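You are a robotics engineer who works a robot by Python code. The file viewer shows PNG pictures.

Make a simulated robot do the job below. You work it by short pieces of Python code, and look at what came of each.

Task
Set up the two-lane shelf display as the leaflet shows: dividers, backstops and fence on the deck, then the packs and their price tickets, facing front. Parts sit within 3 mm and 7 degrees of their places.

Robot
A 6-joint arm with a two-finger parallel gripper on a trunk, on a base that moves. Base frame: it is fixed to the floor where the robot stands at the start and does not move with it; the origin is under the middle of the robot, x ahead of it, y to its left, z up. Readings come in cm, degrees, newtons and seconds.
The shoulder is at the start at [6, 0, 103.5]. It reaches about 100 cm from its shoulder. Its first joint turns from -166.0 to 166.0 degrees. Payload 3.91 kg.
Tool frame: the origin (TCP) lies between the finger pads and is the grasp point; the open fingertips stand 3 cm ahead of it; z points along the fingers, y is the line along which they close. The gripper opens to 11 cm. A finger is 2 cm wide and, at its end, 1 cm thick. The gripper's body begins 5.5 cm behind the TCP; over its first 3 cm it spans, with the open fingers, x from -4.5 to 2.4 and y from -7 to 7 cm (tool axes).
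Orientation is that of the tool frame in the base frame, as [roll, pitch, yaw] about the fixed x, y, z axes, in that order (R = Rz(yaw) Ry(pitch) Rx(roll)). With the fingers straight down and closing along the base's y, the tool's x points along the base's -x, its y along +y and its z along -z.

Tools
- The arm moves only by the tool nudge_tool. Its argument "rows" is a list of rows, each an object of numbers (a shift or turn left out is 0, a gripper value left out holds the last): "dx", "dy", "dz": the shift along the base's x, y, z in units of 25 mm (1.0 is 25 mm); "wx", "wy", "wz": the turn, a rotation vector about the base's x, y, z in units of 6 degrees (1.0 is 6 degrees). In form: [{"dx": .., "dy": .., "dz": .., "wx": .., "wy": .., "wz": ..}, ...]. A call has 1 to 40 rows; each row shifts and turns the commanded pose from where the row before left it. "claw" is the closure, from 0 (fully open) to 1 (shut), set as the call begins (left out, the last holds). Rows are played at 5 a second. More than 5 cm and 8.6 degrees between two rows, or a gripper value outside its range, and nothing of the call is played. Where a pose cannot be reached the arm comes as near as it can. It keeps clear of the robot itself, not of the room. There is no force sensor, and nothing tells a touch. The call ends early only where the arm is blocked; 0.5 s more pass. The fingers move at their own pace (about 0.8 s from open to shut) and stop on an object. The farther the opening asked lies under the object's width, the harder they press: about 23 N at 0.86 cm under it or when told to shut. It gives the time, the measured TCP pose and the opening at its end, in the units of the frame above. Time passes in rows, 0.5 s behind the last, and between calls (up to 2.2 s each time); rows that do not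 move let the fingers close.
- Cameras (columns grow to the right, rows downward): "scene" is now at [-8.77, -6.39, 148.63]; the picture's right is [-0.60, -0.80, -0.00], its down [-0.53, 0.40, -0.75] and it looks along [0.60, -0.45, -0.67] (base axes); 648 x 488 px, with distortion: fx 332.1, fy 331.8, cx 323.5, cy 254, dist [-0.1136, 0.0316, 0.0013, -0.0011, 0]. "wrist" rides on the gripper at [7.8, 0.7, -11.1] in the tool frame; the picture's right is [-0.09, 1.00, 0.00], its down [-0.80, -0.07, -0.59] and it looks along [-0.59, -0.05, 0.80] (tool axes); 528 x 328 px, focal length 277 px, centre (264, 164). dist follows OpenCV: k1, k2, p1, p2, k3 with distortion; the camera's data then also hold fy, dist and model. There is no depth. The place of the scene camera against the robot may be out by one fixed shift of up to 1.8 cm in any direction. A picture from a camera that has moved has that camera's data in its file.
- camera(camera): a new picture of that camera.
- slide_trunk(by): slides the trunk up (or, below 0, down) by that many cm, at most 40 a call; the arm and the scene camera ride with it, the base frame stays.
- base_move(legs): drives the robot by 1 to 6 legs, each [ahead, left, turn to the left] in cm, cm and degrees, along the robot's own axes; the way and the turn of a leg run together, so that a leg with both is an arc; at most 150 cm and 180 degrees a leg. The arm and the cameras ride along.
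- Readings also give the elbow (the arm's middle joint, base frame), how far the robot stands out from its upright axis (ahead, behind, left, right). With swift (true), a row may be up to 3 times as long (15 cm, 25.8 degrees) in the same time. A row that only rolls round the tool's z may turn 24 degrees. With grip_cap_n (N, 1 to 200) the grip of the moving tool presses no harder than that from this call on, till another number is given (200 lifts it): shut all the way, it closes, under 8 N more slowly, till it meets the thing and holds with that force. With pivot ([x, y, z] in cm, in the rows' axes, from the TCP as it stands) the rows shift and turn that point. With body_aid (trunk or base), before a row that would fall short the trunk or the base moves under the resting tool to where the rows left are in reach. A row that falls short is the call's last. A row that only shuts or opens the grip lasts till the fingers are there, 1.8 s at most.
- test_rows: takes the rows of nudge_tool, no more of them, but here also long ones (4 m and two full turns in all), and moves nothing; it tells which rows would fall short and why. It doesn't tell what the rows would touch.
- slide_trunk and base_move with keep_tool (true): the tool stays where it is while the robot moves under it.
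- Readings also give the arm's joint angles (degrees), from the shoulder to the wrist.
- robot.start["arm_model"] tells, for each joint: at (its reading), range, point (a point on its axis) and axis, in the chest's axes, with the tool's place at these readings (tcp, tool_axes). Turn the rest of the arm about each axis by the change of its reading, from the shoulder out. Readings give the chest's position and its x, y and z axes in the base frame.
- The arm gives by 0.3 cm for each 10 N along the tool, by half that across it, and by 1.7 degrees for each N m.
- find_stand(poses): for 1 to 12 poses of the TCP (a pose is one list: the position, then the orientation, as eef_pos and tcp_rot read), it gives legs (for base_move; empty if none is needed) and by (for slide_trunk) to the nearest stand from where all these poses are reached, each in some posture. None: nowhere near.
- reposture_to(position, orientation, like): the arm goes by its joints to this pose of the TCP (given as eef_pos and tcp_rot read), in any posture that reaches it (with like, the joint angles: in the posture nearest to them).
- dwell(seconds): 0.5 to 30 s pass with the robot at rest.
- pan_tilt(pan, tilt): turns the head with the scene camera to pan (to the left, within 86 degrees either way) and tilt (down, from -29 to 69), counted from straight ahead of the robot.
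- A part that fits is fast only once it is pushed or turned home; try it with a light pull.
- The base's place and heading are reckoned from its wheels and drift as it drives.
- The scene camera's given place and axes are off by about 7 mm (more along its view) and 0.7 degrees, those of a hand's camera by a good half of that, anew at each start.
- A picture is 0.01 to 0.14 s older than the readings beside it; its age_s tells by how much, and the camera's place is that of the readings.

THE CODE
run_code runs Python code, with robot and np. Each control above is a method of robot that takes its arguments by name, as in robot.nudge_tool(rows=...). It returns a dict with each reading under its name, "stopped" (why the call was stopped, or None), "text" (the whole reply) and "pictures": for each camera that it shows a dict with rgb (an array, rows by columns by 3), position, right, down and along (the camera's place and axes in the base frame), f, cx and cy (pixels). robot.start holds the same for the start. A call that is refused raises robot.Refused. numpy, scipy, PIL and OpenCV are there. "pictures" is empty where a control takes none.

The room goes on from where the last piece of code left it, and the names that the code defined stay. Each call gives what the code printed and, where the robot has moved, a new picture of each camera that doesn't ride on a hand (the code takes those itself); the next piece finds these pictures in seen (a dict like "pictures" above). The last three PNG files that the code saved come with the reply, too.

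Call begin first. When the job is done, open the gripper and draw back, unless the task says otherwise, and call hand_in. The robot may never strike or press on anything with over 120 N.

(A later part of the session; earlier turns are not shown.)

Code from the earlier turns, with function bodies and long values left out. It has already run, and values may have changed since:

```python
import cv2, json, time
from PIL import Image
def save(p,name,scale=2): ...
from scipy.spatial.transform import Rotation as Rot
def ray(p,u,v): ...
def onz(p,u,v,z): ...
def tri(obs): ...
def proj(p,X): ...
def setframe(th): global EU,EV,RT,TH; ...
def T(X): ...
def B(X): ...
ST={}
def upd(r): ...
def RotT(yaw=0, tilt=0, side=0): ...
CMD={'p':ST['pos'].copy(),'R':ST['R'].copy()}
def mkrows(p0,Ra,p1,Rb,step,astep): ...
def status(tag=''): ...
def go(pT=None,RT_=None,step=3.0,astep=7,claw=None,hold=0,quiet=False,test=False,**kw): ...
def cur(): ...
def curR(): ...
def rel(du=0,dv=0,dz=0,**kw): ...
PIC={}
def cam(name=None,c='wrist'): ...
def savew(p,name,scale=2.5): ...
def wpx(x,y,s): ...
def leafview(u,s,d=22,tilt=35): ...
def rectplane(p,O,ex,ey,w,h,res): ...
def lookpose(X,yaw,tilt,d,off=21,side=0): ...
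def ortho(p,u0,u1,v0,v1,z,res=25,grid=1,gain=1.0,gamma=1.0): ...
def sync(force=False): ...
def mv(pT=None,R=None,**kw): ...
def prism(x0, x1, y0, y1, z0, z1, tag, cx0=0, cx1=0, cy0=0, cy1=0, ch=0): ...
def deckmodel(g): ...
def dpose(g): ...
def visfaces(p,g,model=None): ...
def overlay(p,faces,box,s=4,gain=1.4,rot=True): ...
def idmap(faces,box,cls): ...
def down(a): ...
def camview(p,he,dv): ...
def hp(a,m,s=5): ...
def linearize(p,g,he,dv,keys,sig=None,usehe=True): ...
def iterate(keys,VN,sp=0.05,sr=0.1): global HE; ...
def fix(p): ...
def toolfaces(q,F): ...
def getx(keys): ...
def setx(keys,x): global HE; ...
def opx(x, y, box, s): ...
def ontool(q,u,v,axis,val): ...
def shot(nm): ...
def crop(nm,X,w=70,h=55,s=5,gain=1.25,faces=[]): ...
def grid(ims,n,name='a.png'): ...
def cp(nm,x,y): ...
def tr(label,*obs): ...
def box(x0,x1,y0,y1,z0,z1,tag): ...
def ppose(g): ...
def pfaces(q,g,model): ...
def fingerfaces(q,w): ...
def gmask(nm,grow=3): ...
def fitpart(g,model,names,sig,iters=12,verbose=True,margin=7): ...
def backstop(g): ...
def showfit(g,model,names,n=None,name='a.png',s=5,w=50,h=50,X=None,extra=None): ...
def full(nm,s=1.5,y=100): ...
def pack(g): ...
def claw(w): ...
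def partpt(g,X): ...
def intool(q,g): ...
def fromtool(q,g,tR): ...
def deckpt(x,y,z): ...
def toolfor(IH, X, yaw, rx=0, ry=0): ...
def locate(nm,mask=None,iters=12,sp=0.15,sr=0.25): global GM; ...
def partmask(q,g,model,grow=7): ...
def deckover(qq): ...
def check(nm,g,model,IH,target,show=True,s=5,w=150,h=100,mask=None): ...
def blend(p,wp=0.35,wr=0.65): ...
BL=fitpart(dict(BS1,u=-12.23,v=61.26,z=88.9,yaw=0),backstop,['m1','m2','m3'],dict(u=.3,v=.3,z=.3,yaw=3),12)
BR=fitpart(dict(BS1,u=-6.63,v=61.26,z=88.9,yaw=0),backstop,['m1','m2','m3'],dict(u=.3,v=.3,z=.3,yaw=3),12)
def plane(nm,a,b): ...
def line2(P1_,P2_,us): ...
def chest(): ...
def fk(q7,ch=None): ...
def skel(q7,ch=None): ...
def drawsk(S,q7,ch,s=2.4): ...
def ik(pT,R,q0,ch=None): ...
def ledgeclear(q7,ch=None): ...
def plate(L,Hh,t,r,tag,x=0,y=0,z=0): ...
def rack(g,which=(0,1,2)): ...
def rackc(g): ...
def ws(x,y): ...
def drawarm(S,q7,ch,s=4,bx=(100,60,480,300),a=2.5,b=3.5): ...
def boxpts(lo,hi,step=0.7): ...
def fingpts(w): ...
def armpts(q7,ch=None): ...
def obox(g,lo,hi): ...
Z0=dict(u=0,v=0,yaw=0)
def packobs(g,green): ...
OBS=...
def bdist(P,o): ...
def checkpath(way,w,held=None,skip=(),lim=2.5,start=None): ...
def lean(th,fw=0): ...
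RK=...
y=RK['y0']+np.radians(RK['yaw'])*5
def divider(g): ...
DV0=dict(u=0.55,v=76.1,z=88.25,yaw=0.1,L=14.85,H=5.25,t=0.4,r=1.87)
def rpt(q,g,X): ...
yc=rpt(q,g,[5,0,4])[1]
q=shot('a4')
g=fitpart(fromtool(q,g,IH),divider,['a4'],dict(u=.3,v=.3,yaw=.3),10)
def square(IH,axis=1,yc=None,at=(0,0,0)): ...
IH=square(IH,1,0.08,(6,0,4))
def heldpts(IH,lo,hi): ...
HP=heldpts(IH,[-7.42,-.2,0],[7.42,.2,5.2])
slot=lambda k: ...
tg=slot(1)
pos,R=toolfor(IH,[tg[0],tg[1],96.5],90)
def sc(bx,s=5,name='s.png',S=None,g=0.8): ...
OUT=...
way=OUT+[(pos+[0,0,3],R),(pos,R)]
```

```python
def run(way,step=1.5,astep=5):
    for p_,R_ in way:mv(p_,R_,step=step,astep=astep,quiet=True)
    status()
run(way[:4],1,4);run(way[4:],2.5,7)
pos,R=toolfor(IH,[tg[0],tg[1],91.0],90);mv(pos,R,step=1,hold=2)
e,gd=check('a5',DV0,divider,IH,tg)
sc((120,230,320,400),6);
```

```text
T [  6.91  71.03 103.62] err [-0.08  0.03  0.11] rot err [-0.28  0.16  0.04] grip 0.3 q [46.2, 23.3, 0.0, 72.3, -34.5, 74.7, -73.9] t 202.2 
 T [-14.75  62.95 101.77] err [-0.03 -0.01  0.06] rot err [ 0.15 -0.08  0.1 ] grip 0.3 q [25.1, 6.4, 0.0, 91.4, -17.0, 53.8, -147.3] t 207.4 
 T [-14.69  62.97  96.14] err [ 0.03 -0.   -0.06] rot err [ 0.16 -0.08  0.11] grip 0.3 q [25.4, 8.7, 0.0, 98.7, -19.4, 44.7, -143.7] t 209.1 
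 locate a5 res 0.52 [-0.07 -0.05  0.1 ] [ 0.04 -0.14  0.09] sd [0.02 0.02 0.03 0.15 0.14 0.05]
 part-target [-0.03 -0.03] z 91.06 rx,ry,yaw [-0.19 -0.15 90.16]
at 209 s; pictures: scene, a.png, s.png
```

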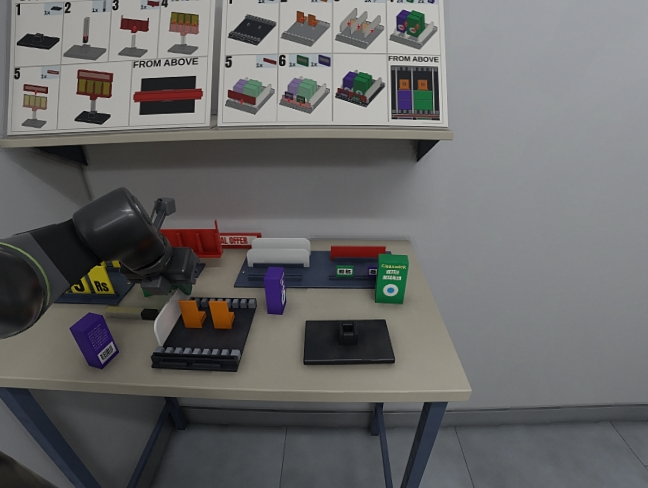

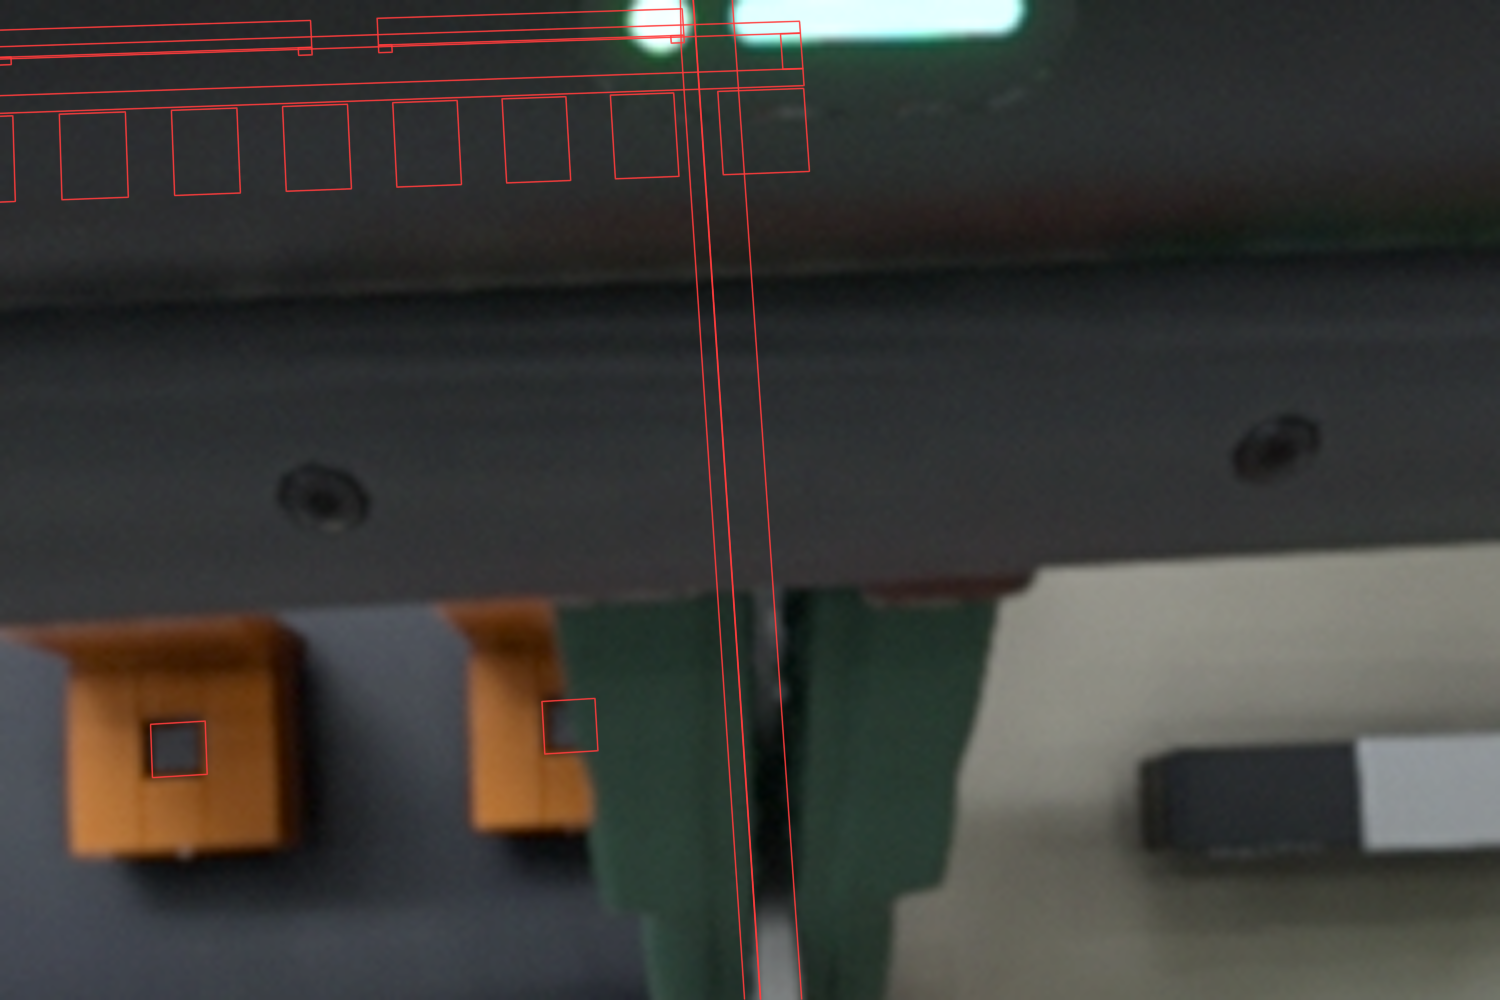

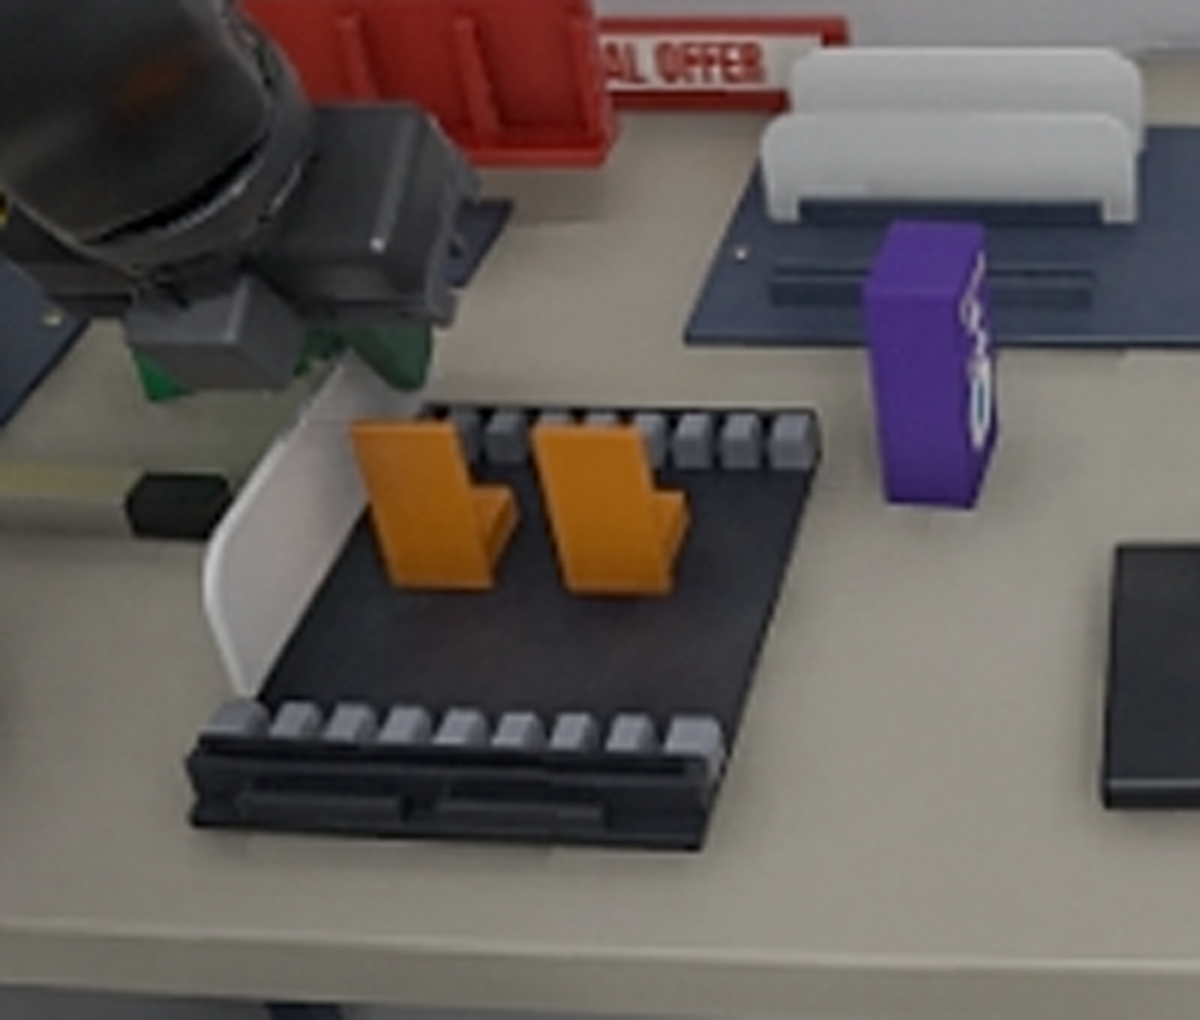

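```python
def check(nm,g,model,IH,target,show=True,s=5,w=150,h=90,X=None,mask=None):
    q=shot(nm);gq=fromtool(q,g,IH);m=partmask(q,gq,model)
    for gg,mm in PLACED:m&=partmask(q,gg,mm,5)
    qq=locate(nm,m if mask is None else m&mask);gd=fromtool(qq,g,IH)
    e=np.array([gd['u']-target[0],gd['v']-target[1]]);print(' part-target',e,'z %.2f'%gd['z'],'rx,ry,yaw',np.round([gd['rx'],gd['ry'],gd['yaw']],2))
    if show:showfit(gq,model,[nm],s=s,w=w,h=h,X=X,extra=lambda q:deckover(qq))
    return e,gd
PLACED=[(BL,backstop),(BR,backstop)]
def divpose(IH,u,vfar,zfar,pitch,yaw=90):
    # far bottom corner at (u,vfar,zfar); near end raised by pitch degrees
    Rp=Rot.from_euler('xyz',[0,pitch,yaw],degrees=True).as_matrix();X=np.array([u,vfar,zfar])-Rp@[7.425,0,0]
    return toolfor(IH,X,yaw,0,pitch)
def ends(gd): return partpt(gd,[7.425,0,0])-[tg[0],tg[1],0],partpt(gd,[-7.425,0,0])-[tg[0],tg[1],0]
cu=0.03
mv(*divpose(IH,tg[0]+cu,tg[1]+7.2,90.25,2.2),step=0.5,hold=2)
e,gd=check('a6',DV0,divider,IH,tg,X=[tg[0],tg[1]+4,91]);print(ends(gd))
```

```text
T [-14.69  63.02  95.59] err [ 0.    0.07 -0.  ] rot err [-0.14  0.35  0.16] grip 0.3 q [26.0, 9.6, 0.0, 97.4, -16.5, 46.7, -146.1] t 210.0 
 locate a6 res 0.54 [-0.12 -0.05  0.11] [ 0.23 -0.17  0.09] sd [0.02 0.02 0.03 0.14 0.13 0.05]
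 part-target [-0.09 -0.23] z 90.63 rx,ry,yaw [ 0.06  2.06 90.2 ]
(array([-0.11,  7.2 , 90.37]), array([-0.06, -7.65, 90.9 ]))
at 210 s; pictures: scene, a.png
```

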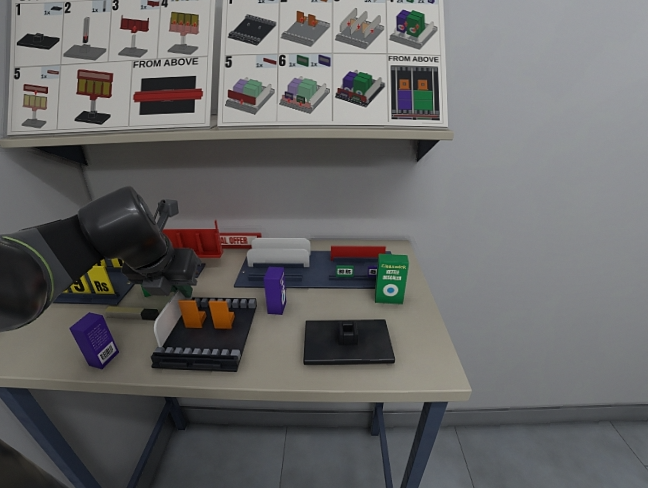

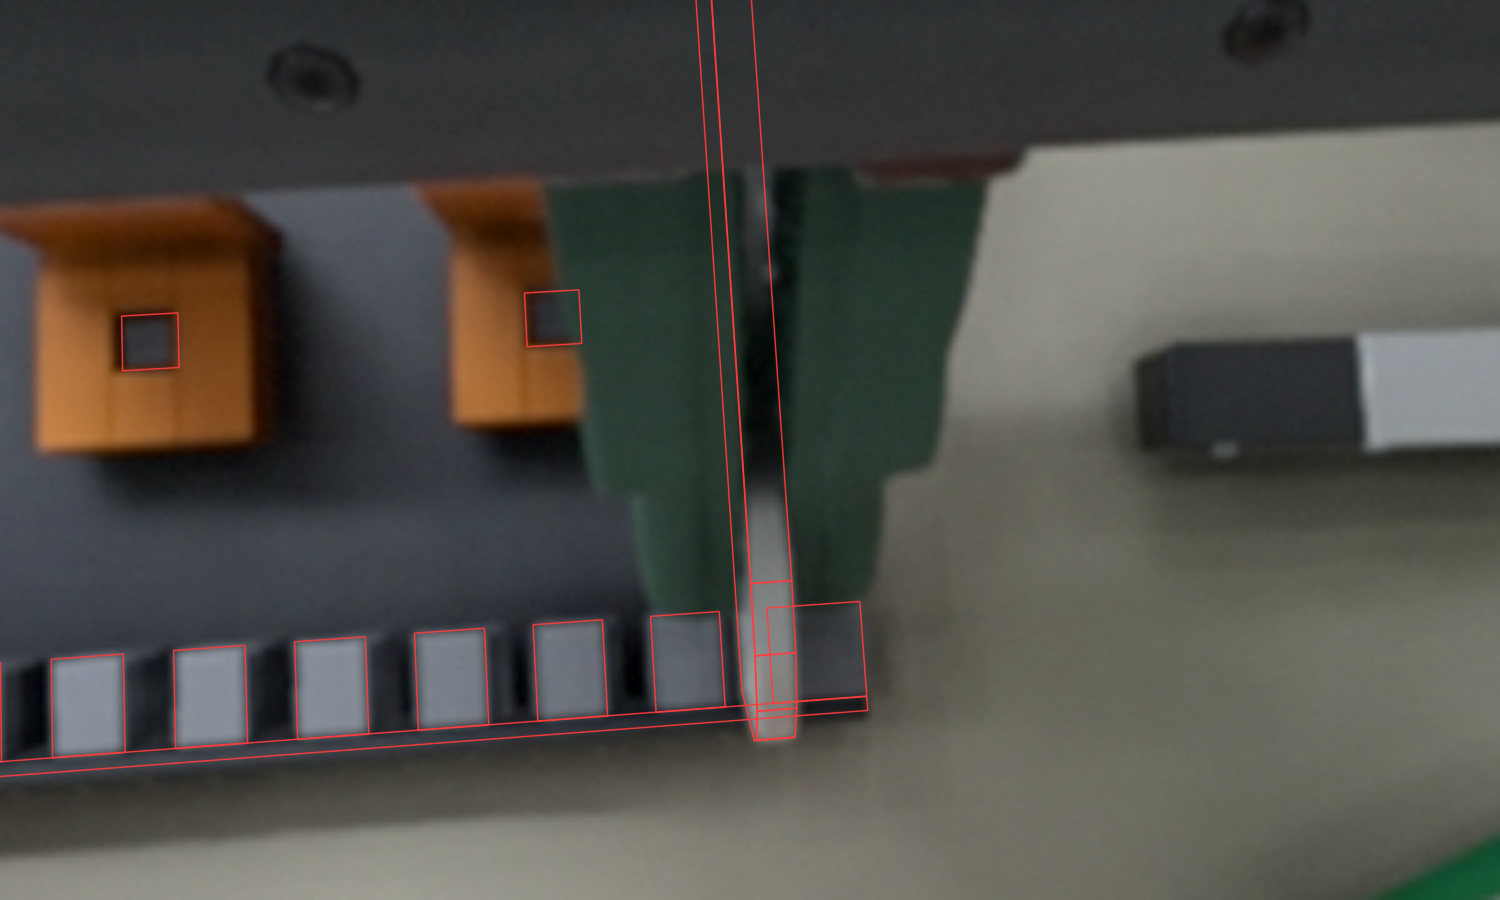

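```python
cu=0.11;cz=-0.1
mv(*divpose(IH,tg[0]+cu,tg[1]+7.2,89.6+cz,2.4),step=0.25,hold=2)
e,gd=check('a7',DV0,divider,IH,tg,show=False);print(ends(gd))
cu-=0.6*ends(gd)[0][0]
go(*divpose(IH,tg[0]+cu,tg[1]+7.42,89.6+cz,2.4),step=0.1,hold=2)
e,gd=check('a8',DV0,divider,IH,tg,X=[tg[0],tg[1]+4,91]);print(ends(gd))
sc((120,260,280,390),7);
```

```text
T [-14.64  62.99  94.78] err [-0.02  0.02 -0.08] rot err [0.06 0.35 0.16] grip 0.3 q [26.1, 10.0, 0.0, 98.5, -16.8, 45.2, -145.7] t 211.1 
 locate a7 res 0.56 [-0.09 -0.01 -0.01] [-0.06 -0.32 -0.03] sd [0.01 0.01 0.03 0.14 0.13 0.05]
 part-target [ 0.03 -0.23] z 89.77 rx,ry,yaw [-0.08  2.41 90.07]
(array([ 0.02,  7.19, 89.46]), array([ 0.04, -7.64, 90.08]))
 T [-14.7   63.38  94.8 ] err [-0.08  0.2  -0.06] rot err [0.06 0.35 0.16] grip 0.3 q [26.3, 10.3, 0.0, 98.0, -16.7, 45.3, -146.0] t 212.2 
 locate a8 res 0.53 [-0.02 -0.08  0.17] [ 0.17 -0.02  0.04] sd [0.02 0.01 0.03 0.14 0.14 0.05]
 part-target [0.02 0.03] z 89.94 rx,ry,yaw [ 0.21  2.19 90.15]
(array([ 0.  ,  7.45, 89.66]), array([ 0.04, -7.39, 90.23]))
at 212 s; pictures: scene, a.png, s.png
```

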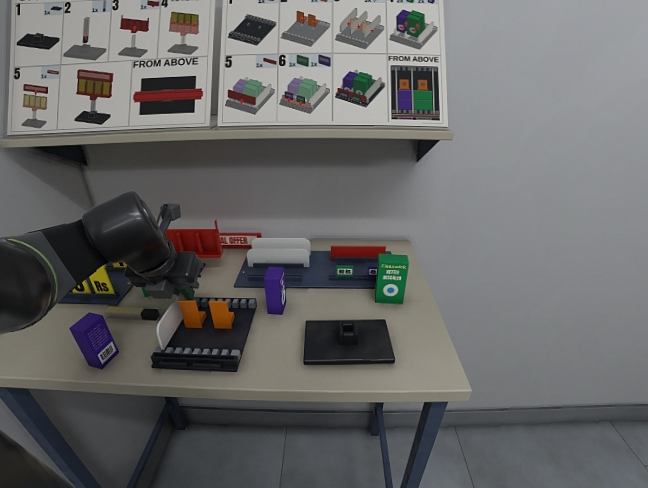

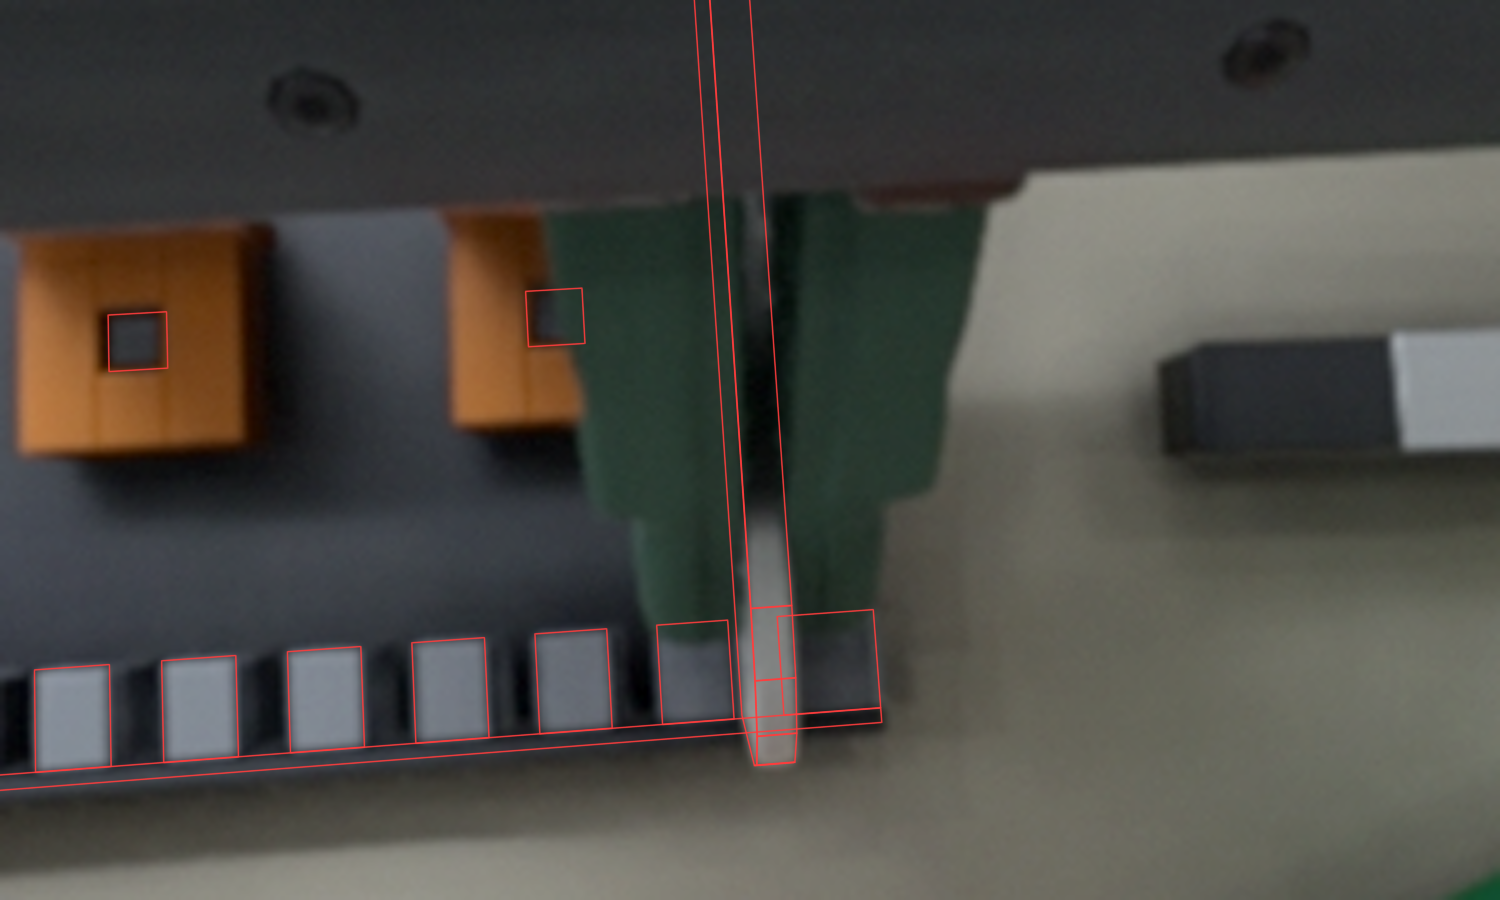

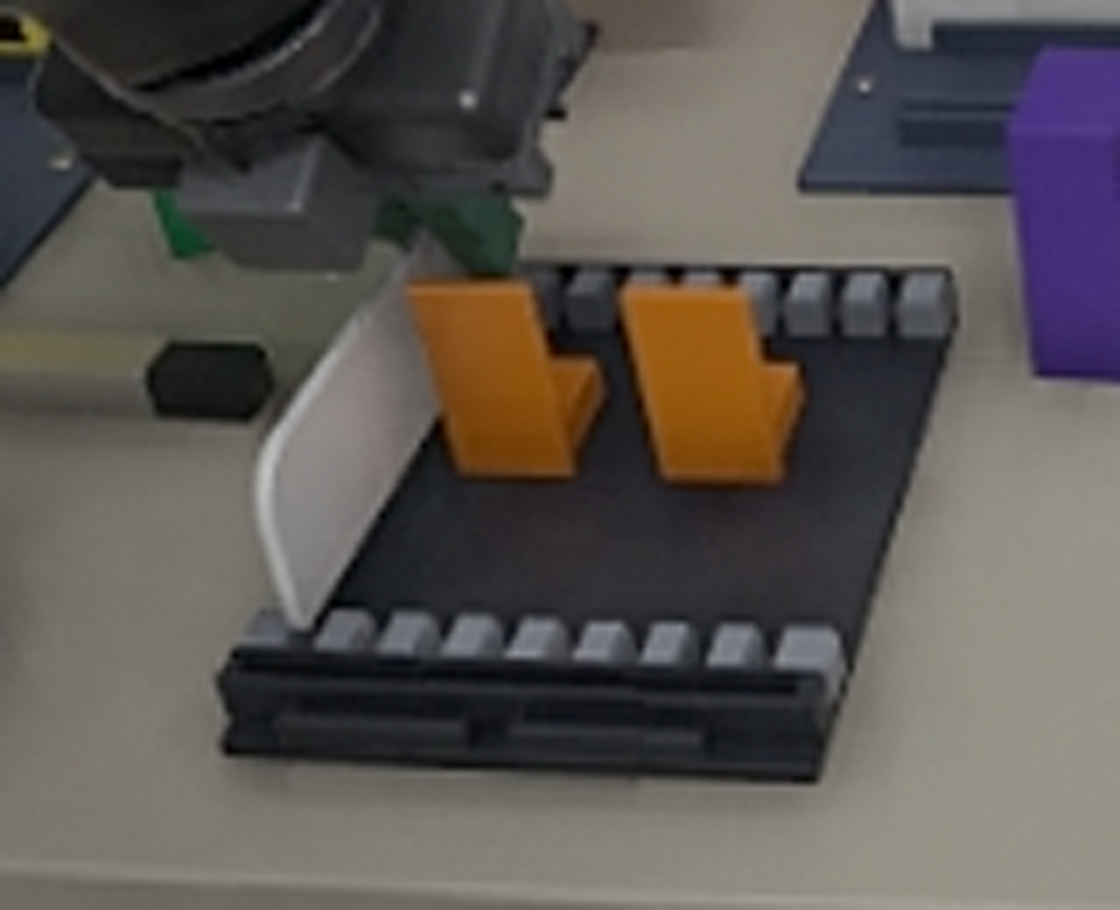

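```python
go(*divpose(IH,tg[0]+cu,tg[1]+7.40,89.3+cz,0.3),step=0.2,astep=0.5,hold=2)
e,gd=check('a9',DV0,divider,IH,tg,show=False);print(ends(gd))
go(*divpose(IH,tg[0]+cu,tg[1]+7.40,88.8+cz,0.0),step=0.2,astep=0.5,hold=2)
e,gd=check('a10',DV0,divider,IH,tg,X=[tg[0],tg[1]+4,91]);print(ends(gd))
sc((120,260,280,390),7);
```

```text
T [-14.69  62.84  94.4 ] err [-0.07 -0.13 -0.02] rot err [-0.14  0.17  0.07] grip 0.3 q [25.7, 9.8, 0.0, 100.5, -19.7, 42.1, -143.0] t 213.7 
 locate a9 res 0.53 [-0.06 -0.01  0.14] [ 0.12 -0.01  0.07] sd [0.01 0.01 0.03 0.14 0.14 0.05]
 part-target [ 0.02 -0.08] z 89.37 rx,ry,yaw [ 0.1   0.27 90.11]
(array([ 0.  ,  7.35, 89.34]), array([ 0.03, -7.5 , 89.41]))
 T [-14.57  62.96  94.01] err [0.05 0.02 0.11] rot err [-0.44  0.17  0.07] grip 0.3 q [25.8, 10.2, 0.0, 101.1, -20.0, 41.2, -142.5] t 214.8 
 locate a10 res 0.52 [-0.11  0.02  0.12] [0.09 0.07 0.07] sd [0.01 0.01 0.03 0.15 0.14 0.05]
 part-target [-0.   -0.01] z 88.87 rx,ry,yaw [ 0.18  0.19 90.12]
(array([-0.02,  7.41, 88.85]), array([ 0.01, -7.44, 88.9 ]))
at 215 s; pictures: scene, a.png, s.png
```

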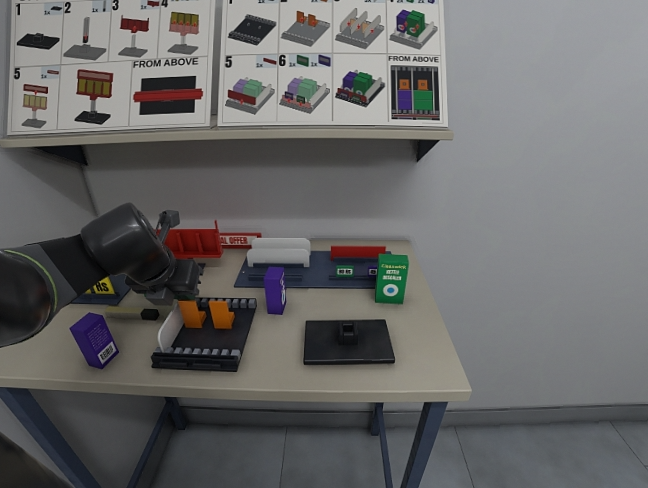

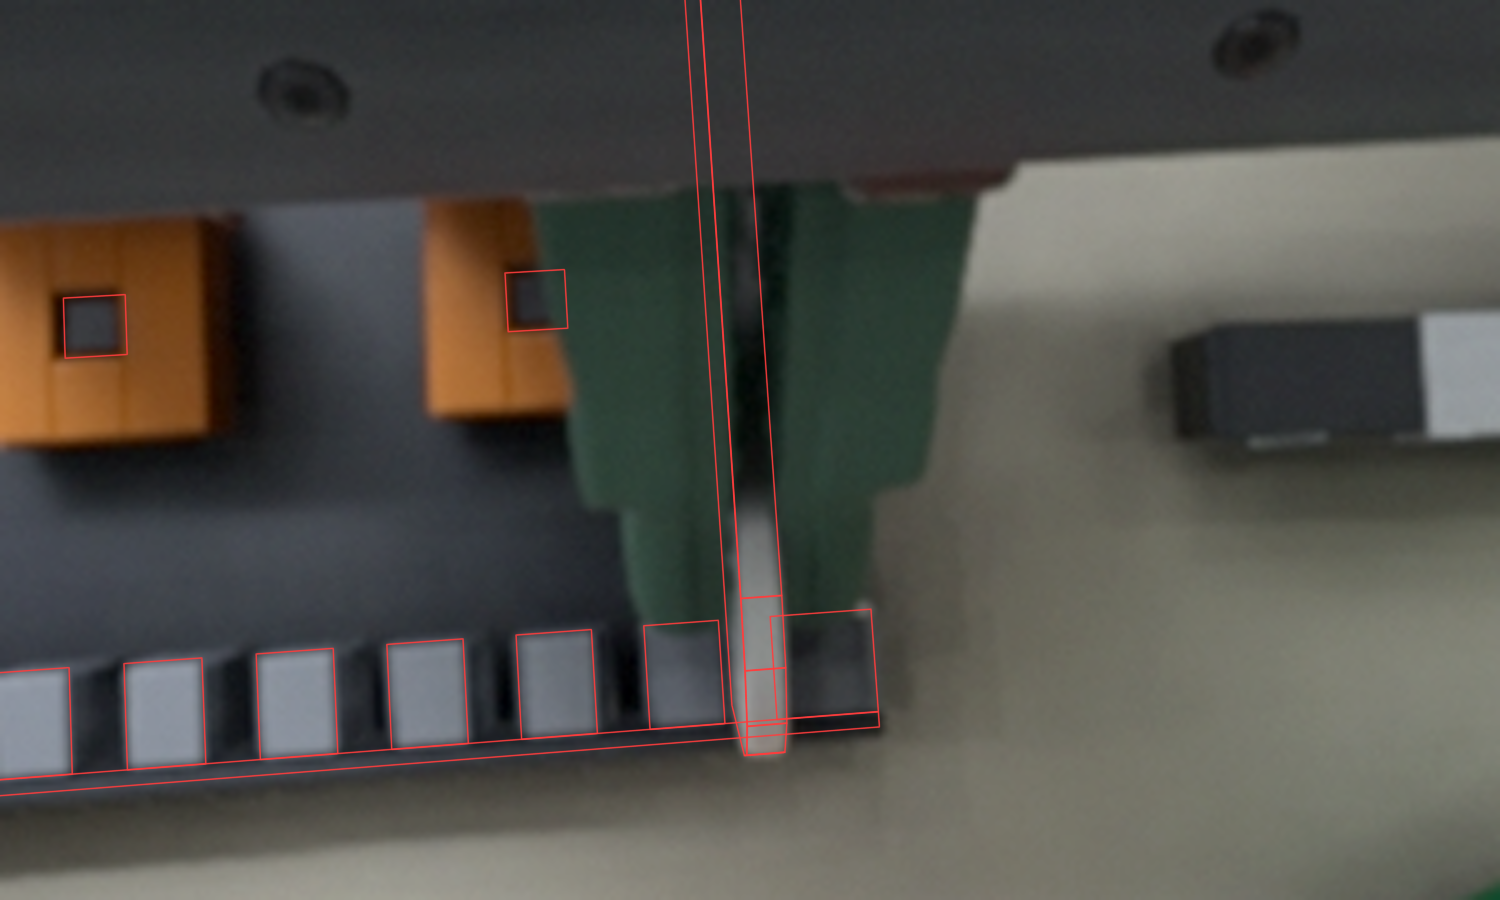

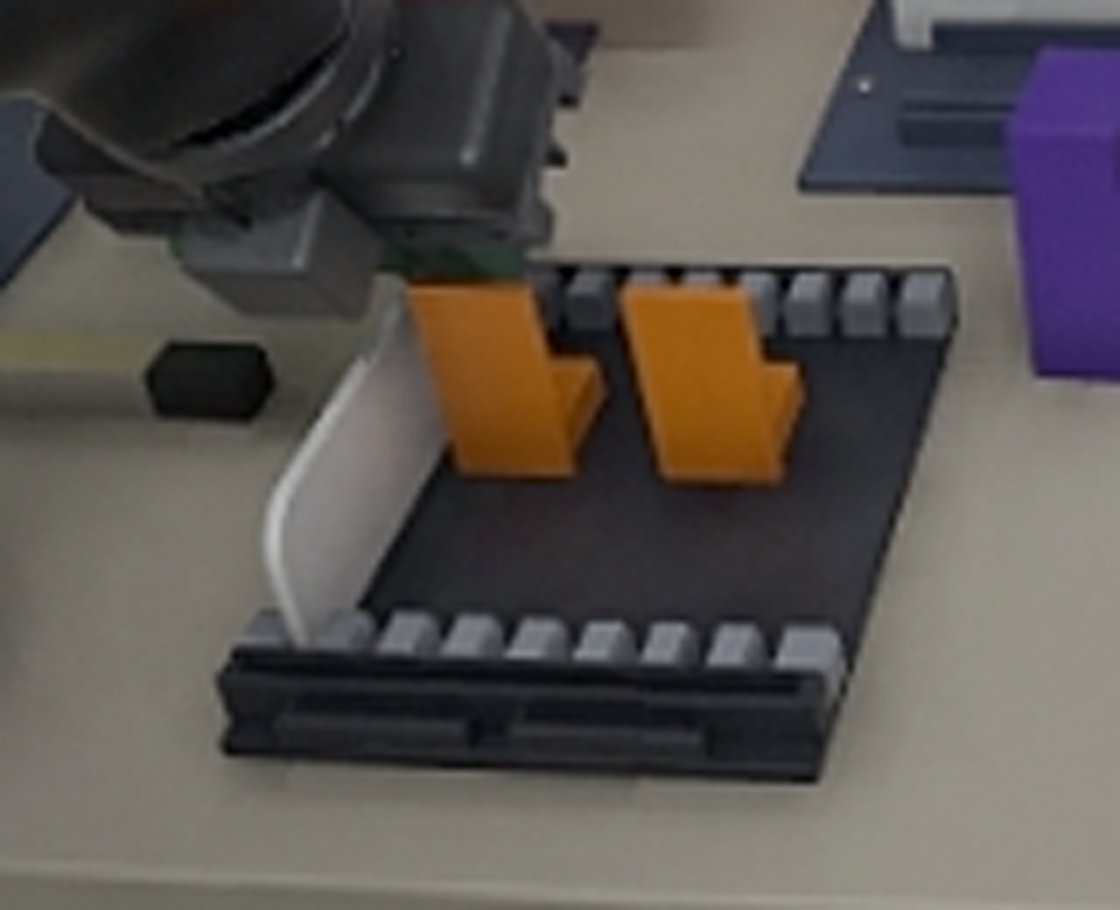

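```python
for i,dz in enumerate([-0.3,-0.2,-0.2]):
    rel(0,0,dz,step=0.2,hold=1);e,gd=check('a11',DV0,divider,IH,tg,show=False);print(ends(gd))
    if (ST['pos']-CMD['p'])[2]>0.3:break
sc((120,260,280,390),7);
```

```text
T [-14.67  63.01  93.74] err [-0.05  0.07  0.14] rot err [-0.44  0.17  0.07] grip 0.3 q [25.7, 10.2, 0.0, 101.5, -20.2, 40.8, -142.2] t 215.5 
 locate a11 res 0.51 [-0.08 -0.07  0.16] [0.07 0.03 0.02] sd [0.01 0.01 0.03 0.15 0.14 0.05]
 part-target [-0.   -0.09] z 88.62 rx,ry,yaw [ 0.14  0.21 90.07]
(array([-0.01,  7.34, 88.59]), array([ 0.01, -7.51, 88.64]))
 T [-14.66  63.    93.69] err [-0.04  0.05  0.29] rot err [-0.14  0.17 -0.03] grip 0.3 q [25.7, 10.2, 0.0, 101.8, -20.6, 40.2, -141.8] t 216.2 
 locate a11 res 0.51 [-0.08 -0.04  0.16] [0.04 0.07 0.07] sd [0.01 0.01 0.03 0.16 0.14 0.05]
 part-target [-0.01 -0.05] z 88.55 rx,ry,yaw [ 0.18  0.05 90.04]
(array([-0.01,  7.38, 88.55]), array([-0.  , -7.47, 88.56]))
 T [-14.66  63.    93.69] err [-0.04  0.05  0.49] rot err [-0.14  0.17 -0.03] grip 0.3 q [25.7, 10.3, 0.0, 101.8, -20.6, 40.2, -141.8] t 216.9 
 locate a11 res 0.52 [-0.08 -0.06  0.15] [0.03 0.03 0.04] sd [0.01 0.01 0.03 0.16 0.14 0.05]
 part-target [-0.01 -0.07] z 88.54 rx,ry,yaw [ 0.14  0.05 90.02]
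(array([-0.02,  7.35, 88.54]), array([-0.01, -7.5 , 88.55]))
at 217 s; pictures: scene, s.png
```

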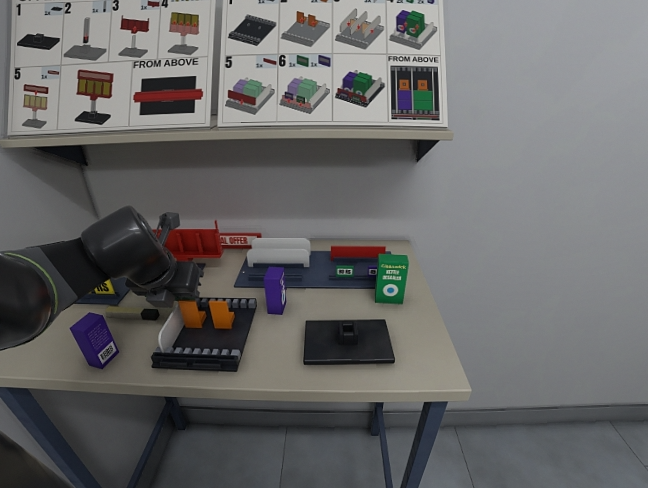

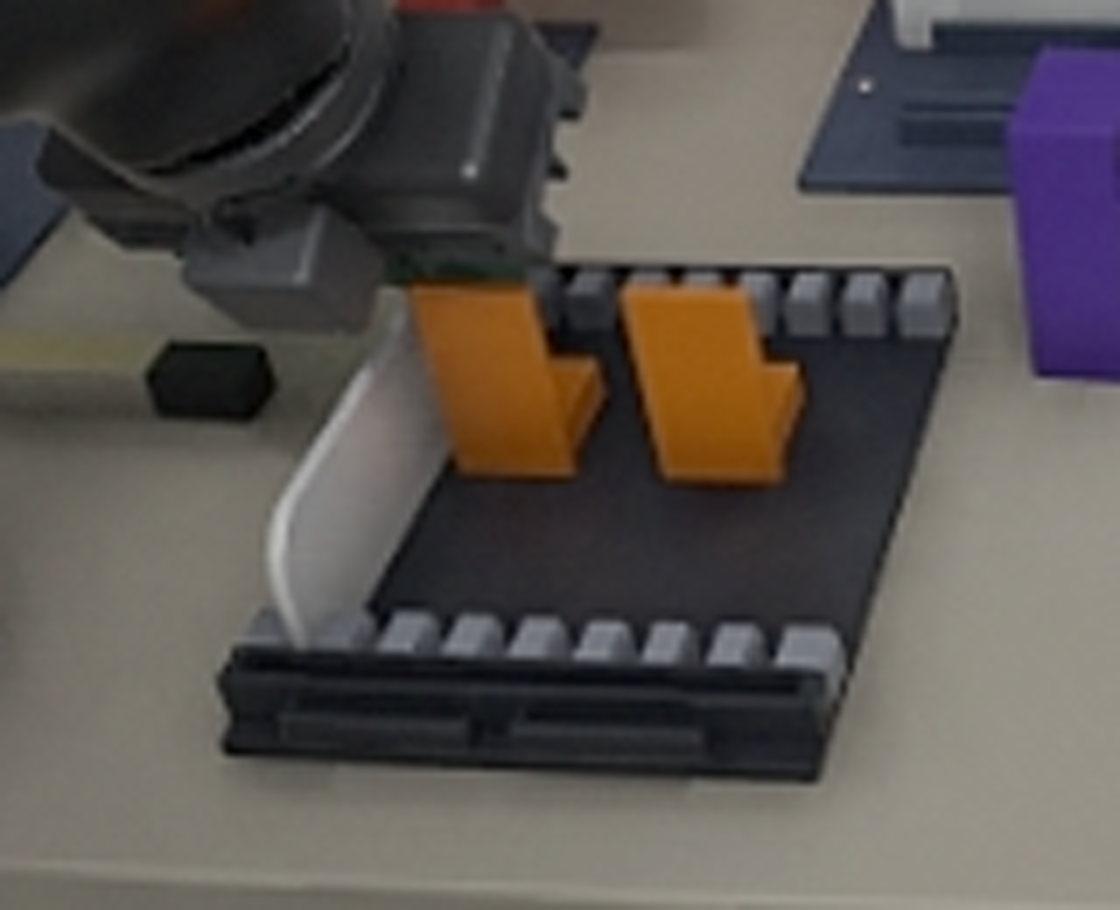

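```python
rel(dz=0.35);go(claw=claw(1.3),hold=4);mv(cur()+[0,0,7],step=1.2,hold=1)
DL=dict(DV0,u=tg[0],v=tg[1],z=88.45,yaw=90);PLACED.append((DL,divider));OBS['DL']=obox(Z0,[tg[0]-.2,51.9,80],[tg[0]+.2,66.8,93.8])
sc((120,260,280,390),7)
def toway(y): return [([8,68,101],lean(41)),([8,72,97.6],lean(41)),([6.5,y-2.5,97.2],lean(41)),([5.5,y,97.1],lean(40)),([4.3,y,93.35],lean(32))]
RK['y1']=81.45;RK['y2']=86.9
for i in(1,2):OBS['D%d'%i]=obox(Z0,[-6.85,RK['y%d'%i]-.2,80],[8,RK['y%d'%i]+.2,93.45])
way=[([-8,62,105],RotT(140,-32))]+toway(81.45)
checkpath(way,2.4)
```

```text
T [-14.67  63.01  93.71] err [-0.05  0.07  0.16] rot err [-0.14  0.17  0.07] grip 0.3 q [25.7, 10.2, 0.0, 101.7, -20.4, 40.5, -142.0] t 217.3 
 T [-14.59  62.88  93.52] err [ 0.03 -0.07 -0.03] rot err [-0.34  0.08  0.02] grip 1.33 q [25.7, 10.2, 0.0, 101.6, -20.3, 40.6, -142.1] t 219.1 
 T [-14.57  62.89 100.49] err [ 0.05 -0.06 -0.06] rot err [-0.34  0.09 -0.08] grip 1.33 q [25.5, 6.8, 0.0, 92.7, -16.7, 52.4, -147.2] t 220.7 
[ -8.  62. 105.] q [  27.    8.    0.   87.  -30.   73. -110.] min|q5| 54 max|q6| 140 {}
[  8.  68. 101.] q [ 45.  27.   0.  75. -41.  85. -78.] min|q5| 73 max|q6| 107 {}
[ 8.  72.  97.6] q [ 46.  33.   0.  71. -41.  83. -76.] min|q5| 83 max|q6| 77 {'arm-ledge': 1.9, 'arm-P1': 2.5}
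[ 6.5  78.95 97.2 ] q [ 45.  43.   0.  56. -41.  88. -80.] min|q5| 84 max|q6| 80 {'arm-ledge': 1.3, 'arm-P1': 2.4, 'fing-D1': 0.8}
[ 5.5  81.45 97.1 ] q [ 44.  47.   0.  49. -40.  90. -81.] min|q5| 89 max|q6| 81 {'arm-ledge': 1.4, 'fing-D1': 0.8}
[ 4.3  81.45 93.35] q [ 45.  47.   0.  50. -32.  87. -81.] min|q5| 87 max|q6| 81 {'arm-ledge': 2.0, 'fing-D1': 1.0, 'arm-prong': 1.8, 'fing-rail1': 0.8, 'fing-table': 2.0, 'arm-D1': 2.2, 'arm-D2': 2.2}
at 221 s; pictures: scene, s.png
```

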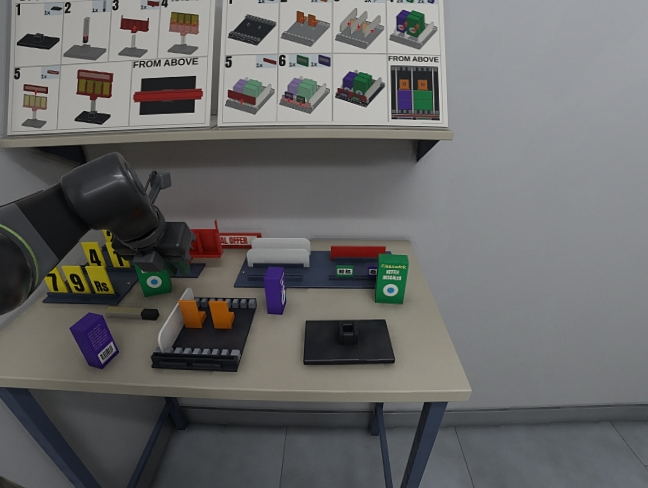

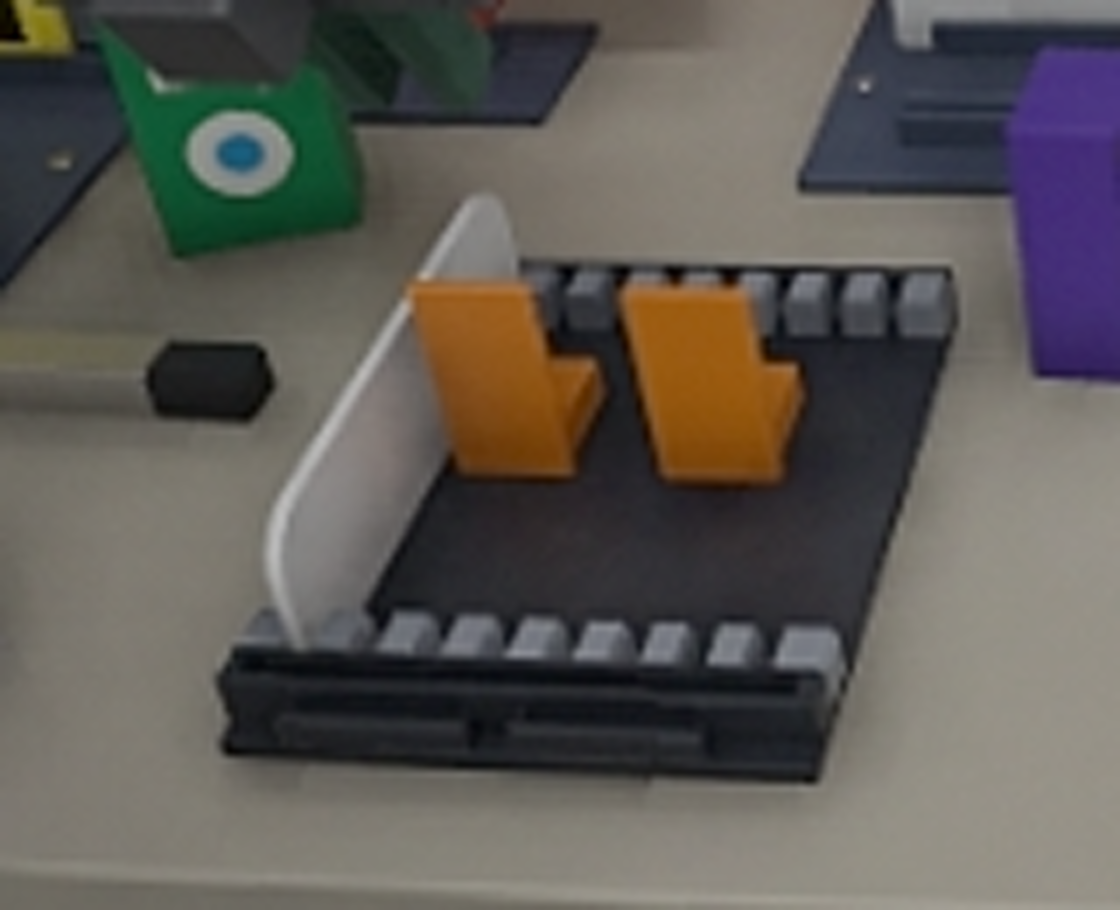

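```python
go(claw=claw(2.4),quiet=True)
run(way[:2],2.5,7);run(way[2:5],1,4);run(way[5:],0.7,2);rel(hold=1,quiet=True);q=shot('a2')
g=fitpart(dict(DV0,u=0.6,v=81.4,yaw=0.2),divider,['a2'],dict(u=.3,v=.3,yaw=.2),12)
yc=rpt(q,g,[5,0,4])[1];print('y in tool',yc)
showfit(g,divider,['a2'],n=1,s=4,w=130,h=80,X=[8,82,91]);sc((130,130,370,310),5);
```

```text
T [  7.97  68.01 100.96] err [-0.03  0.01 -0.04] rot err [0.07 0.   0.12] grip 2.42 q [45.0, 26.5, 0.0, 75.0, -40.9, 85.3, -77.7] t 225.1 
 T [ 5.47 81.34 97.  ] err [-0.03 -0.1  -0.09] rot err [-0.28  0.09  0.01] grip 2.42 q [44.2, 46.3, 0.0, 48.9, -39.5, 90.7, -81.3] t 230.1 
 T [ 4.22 81.41 93.34] err [-0.07 -0.04 -0.01] rot err [-0.16  0.09 -0.04] grip 2.42 q [44.8, 46.5, 0.0, 50.7, -31.8, 87.4, -80.6] t 231.7 
res [12.2] u=0.55(0.02) v=81.46(0.01) yaw=-0.04(0.13) last 0.1
y in tool -0.031732588044983946
at 232 s; pictures: scene, a.png, s.png
```

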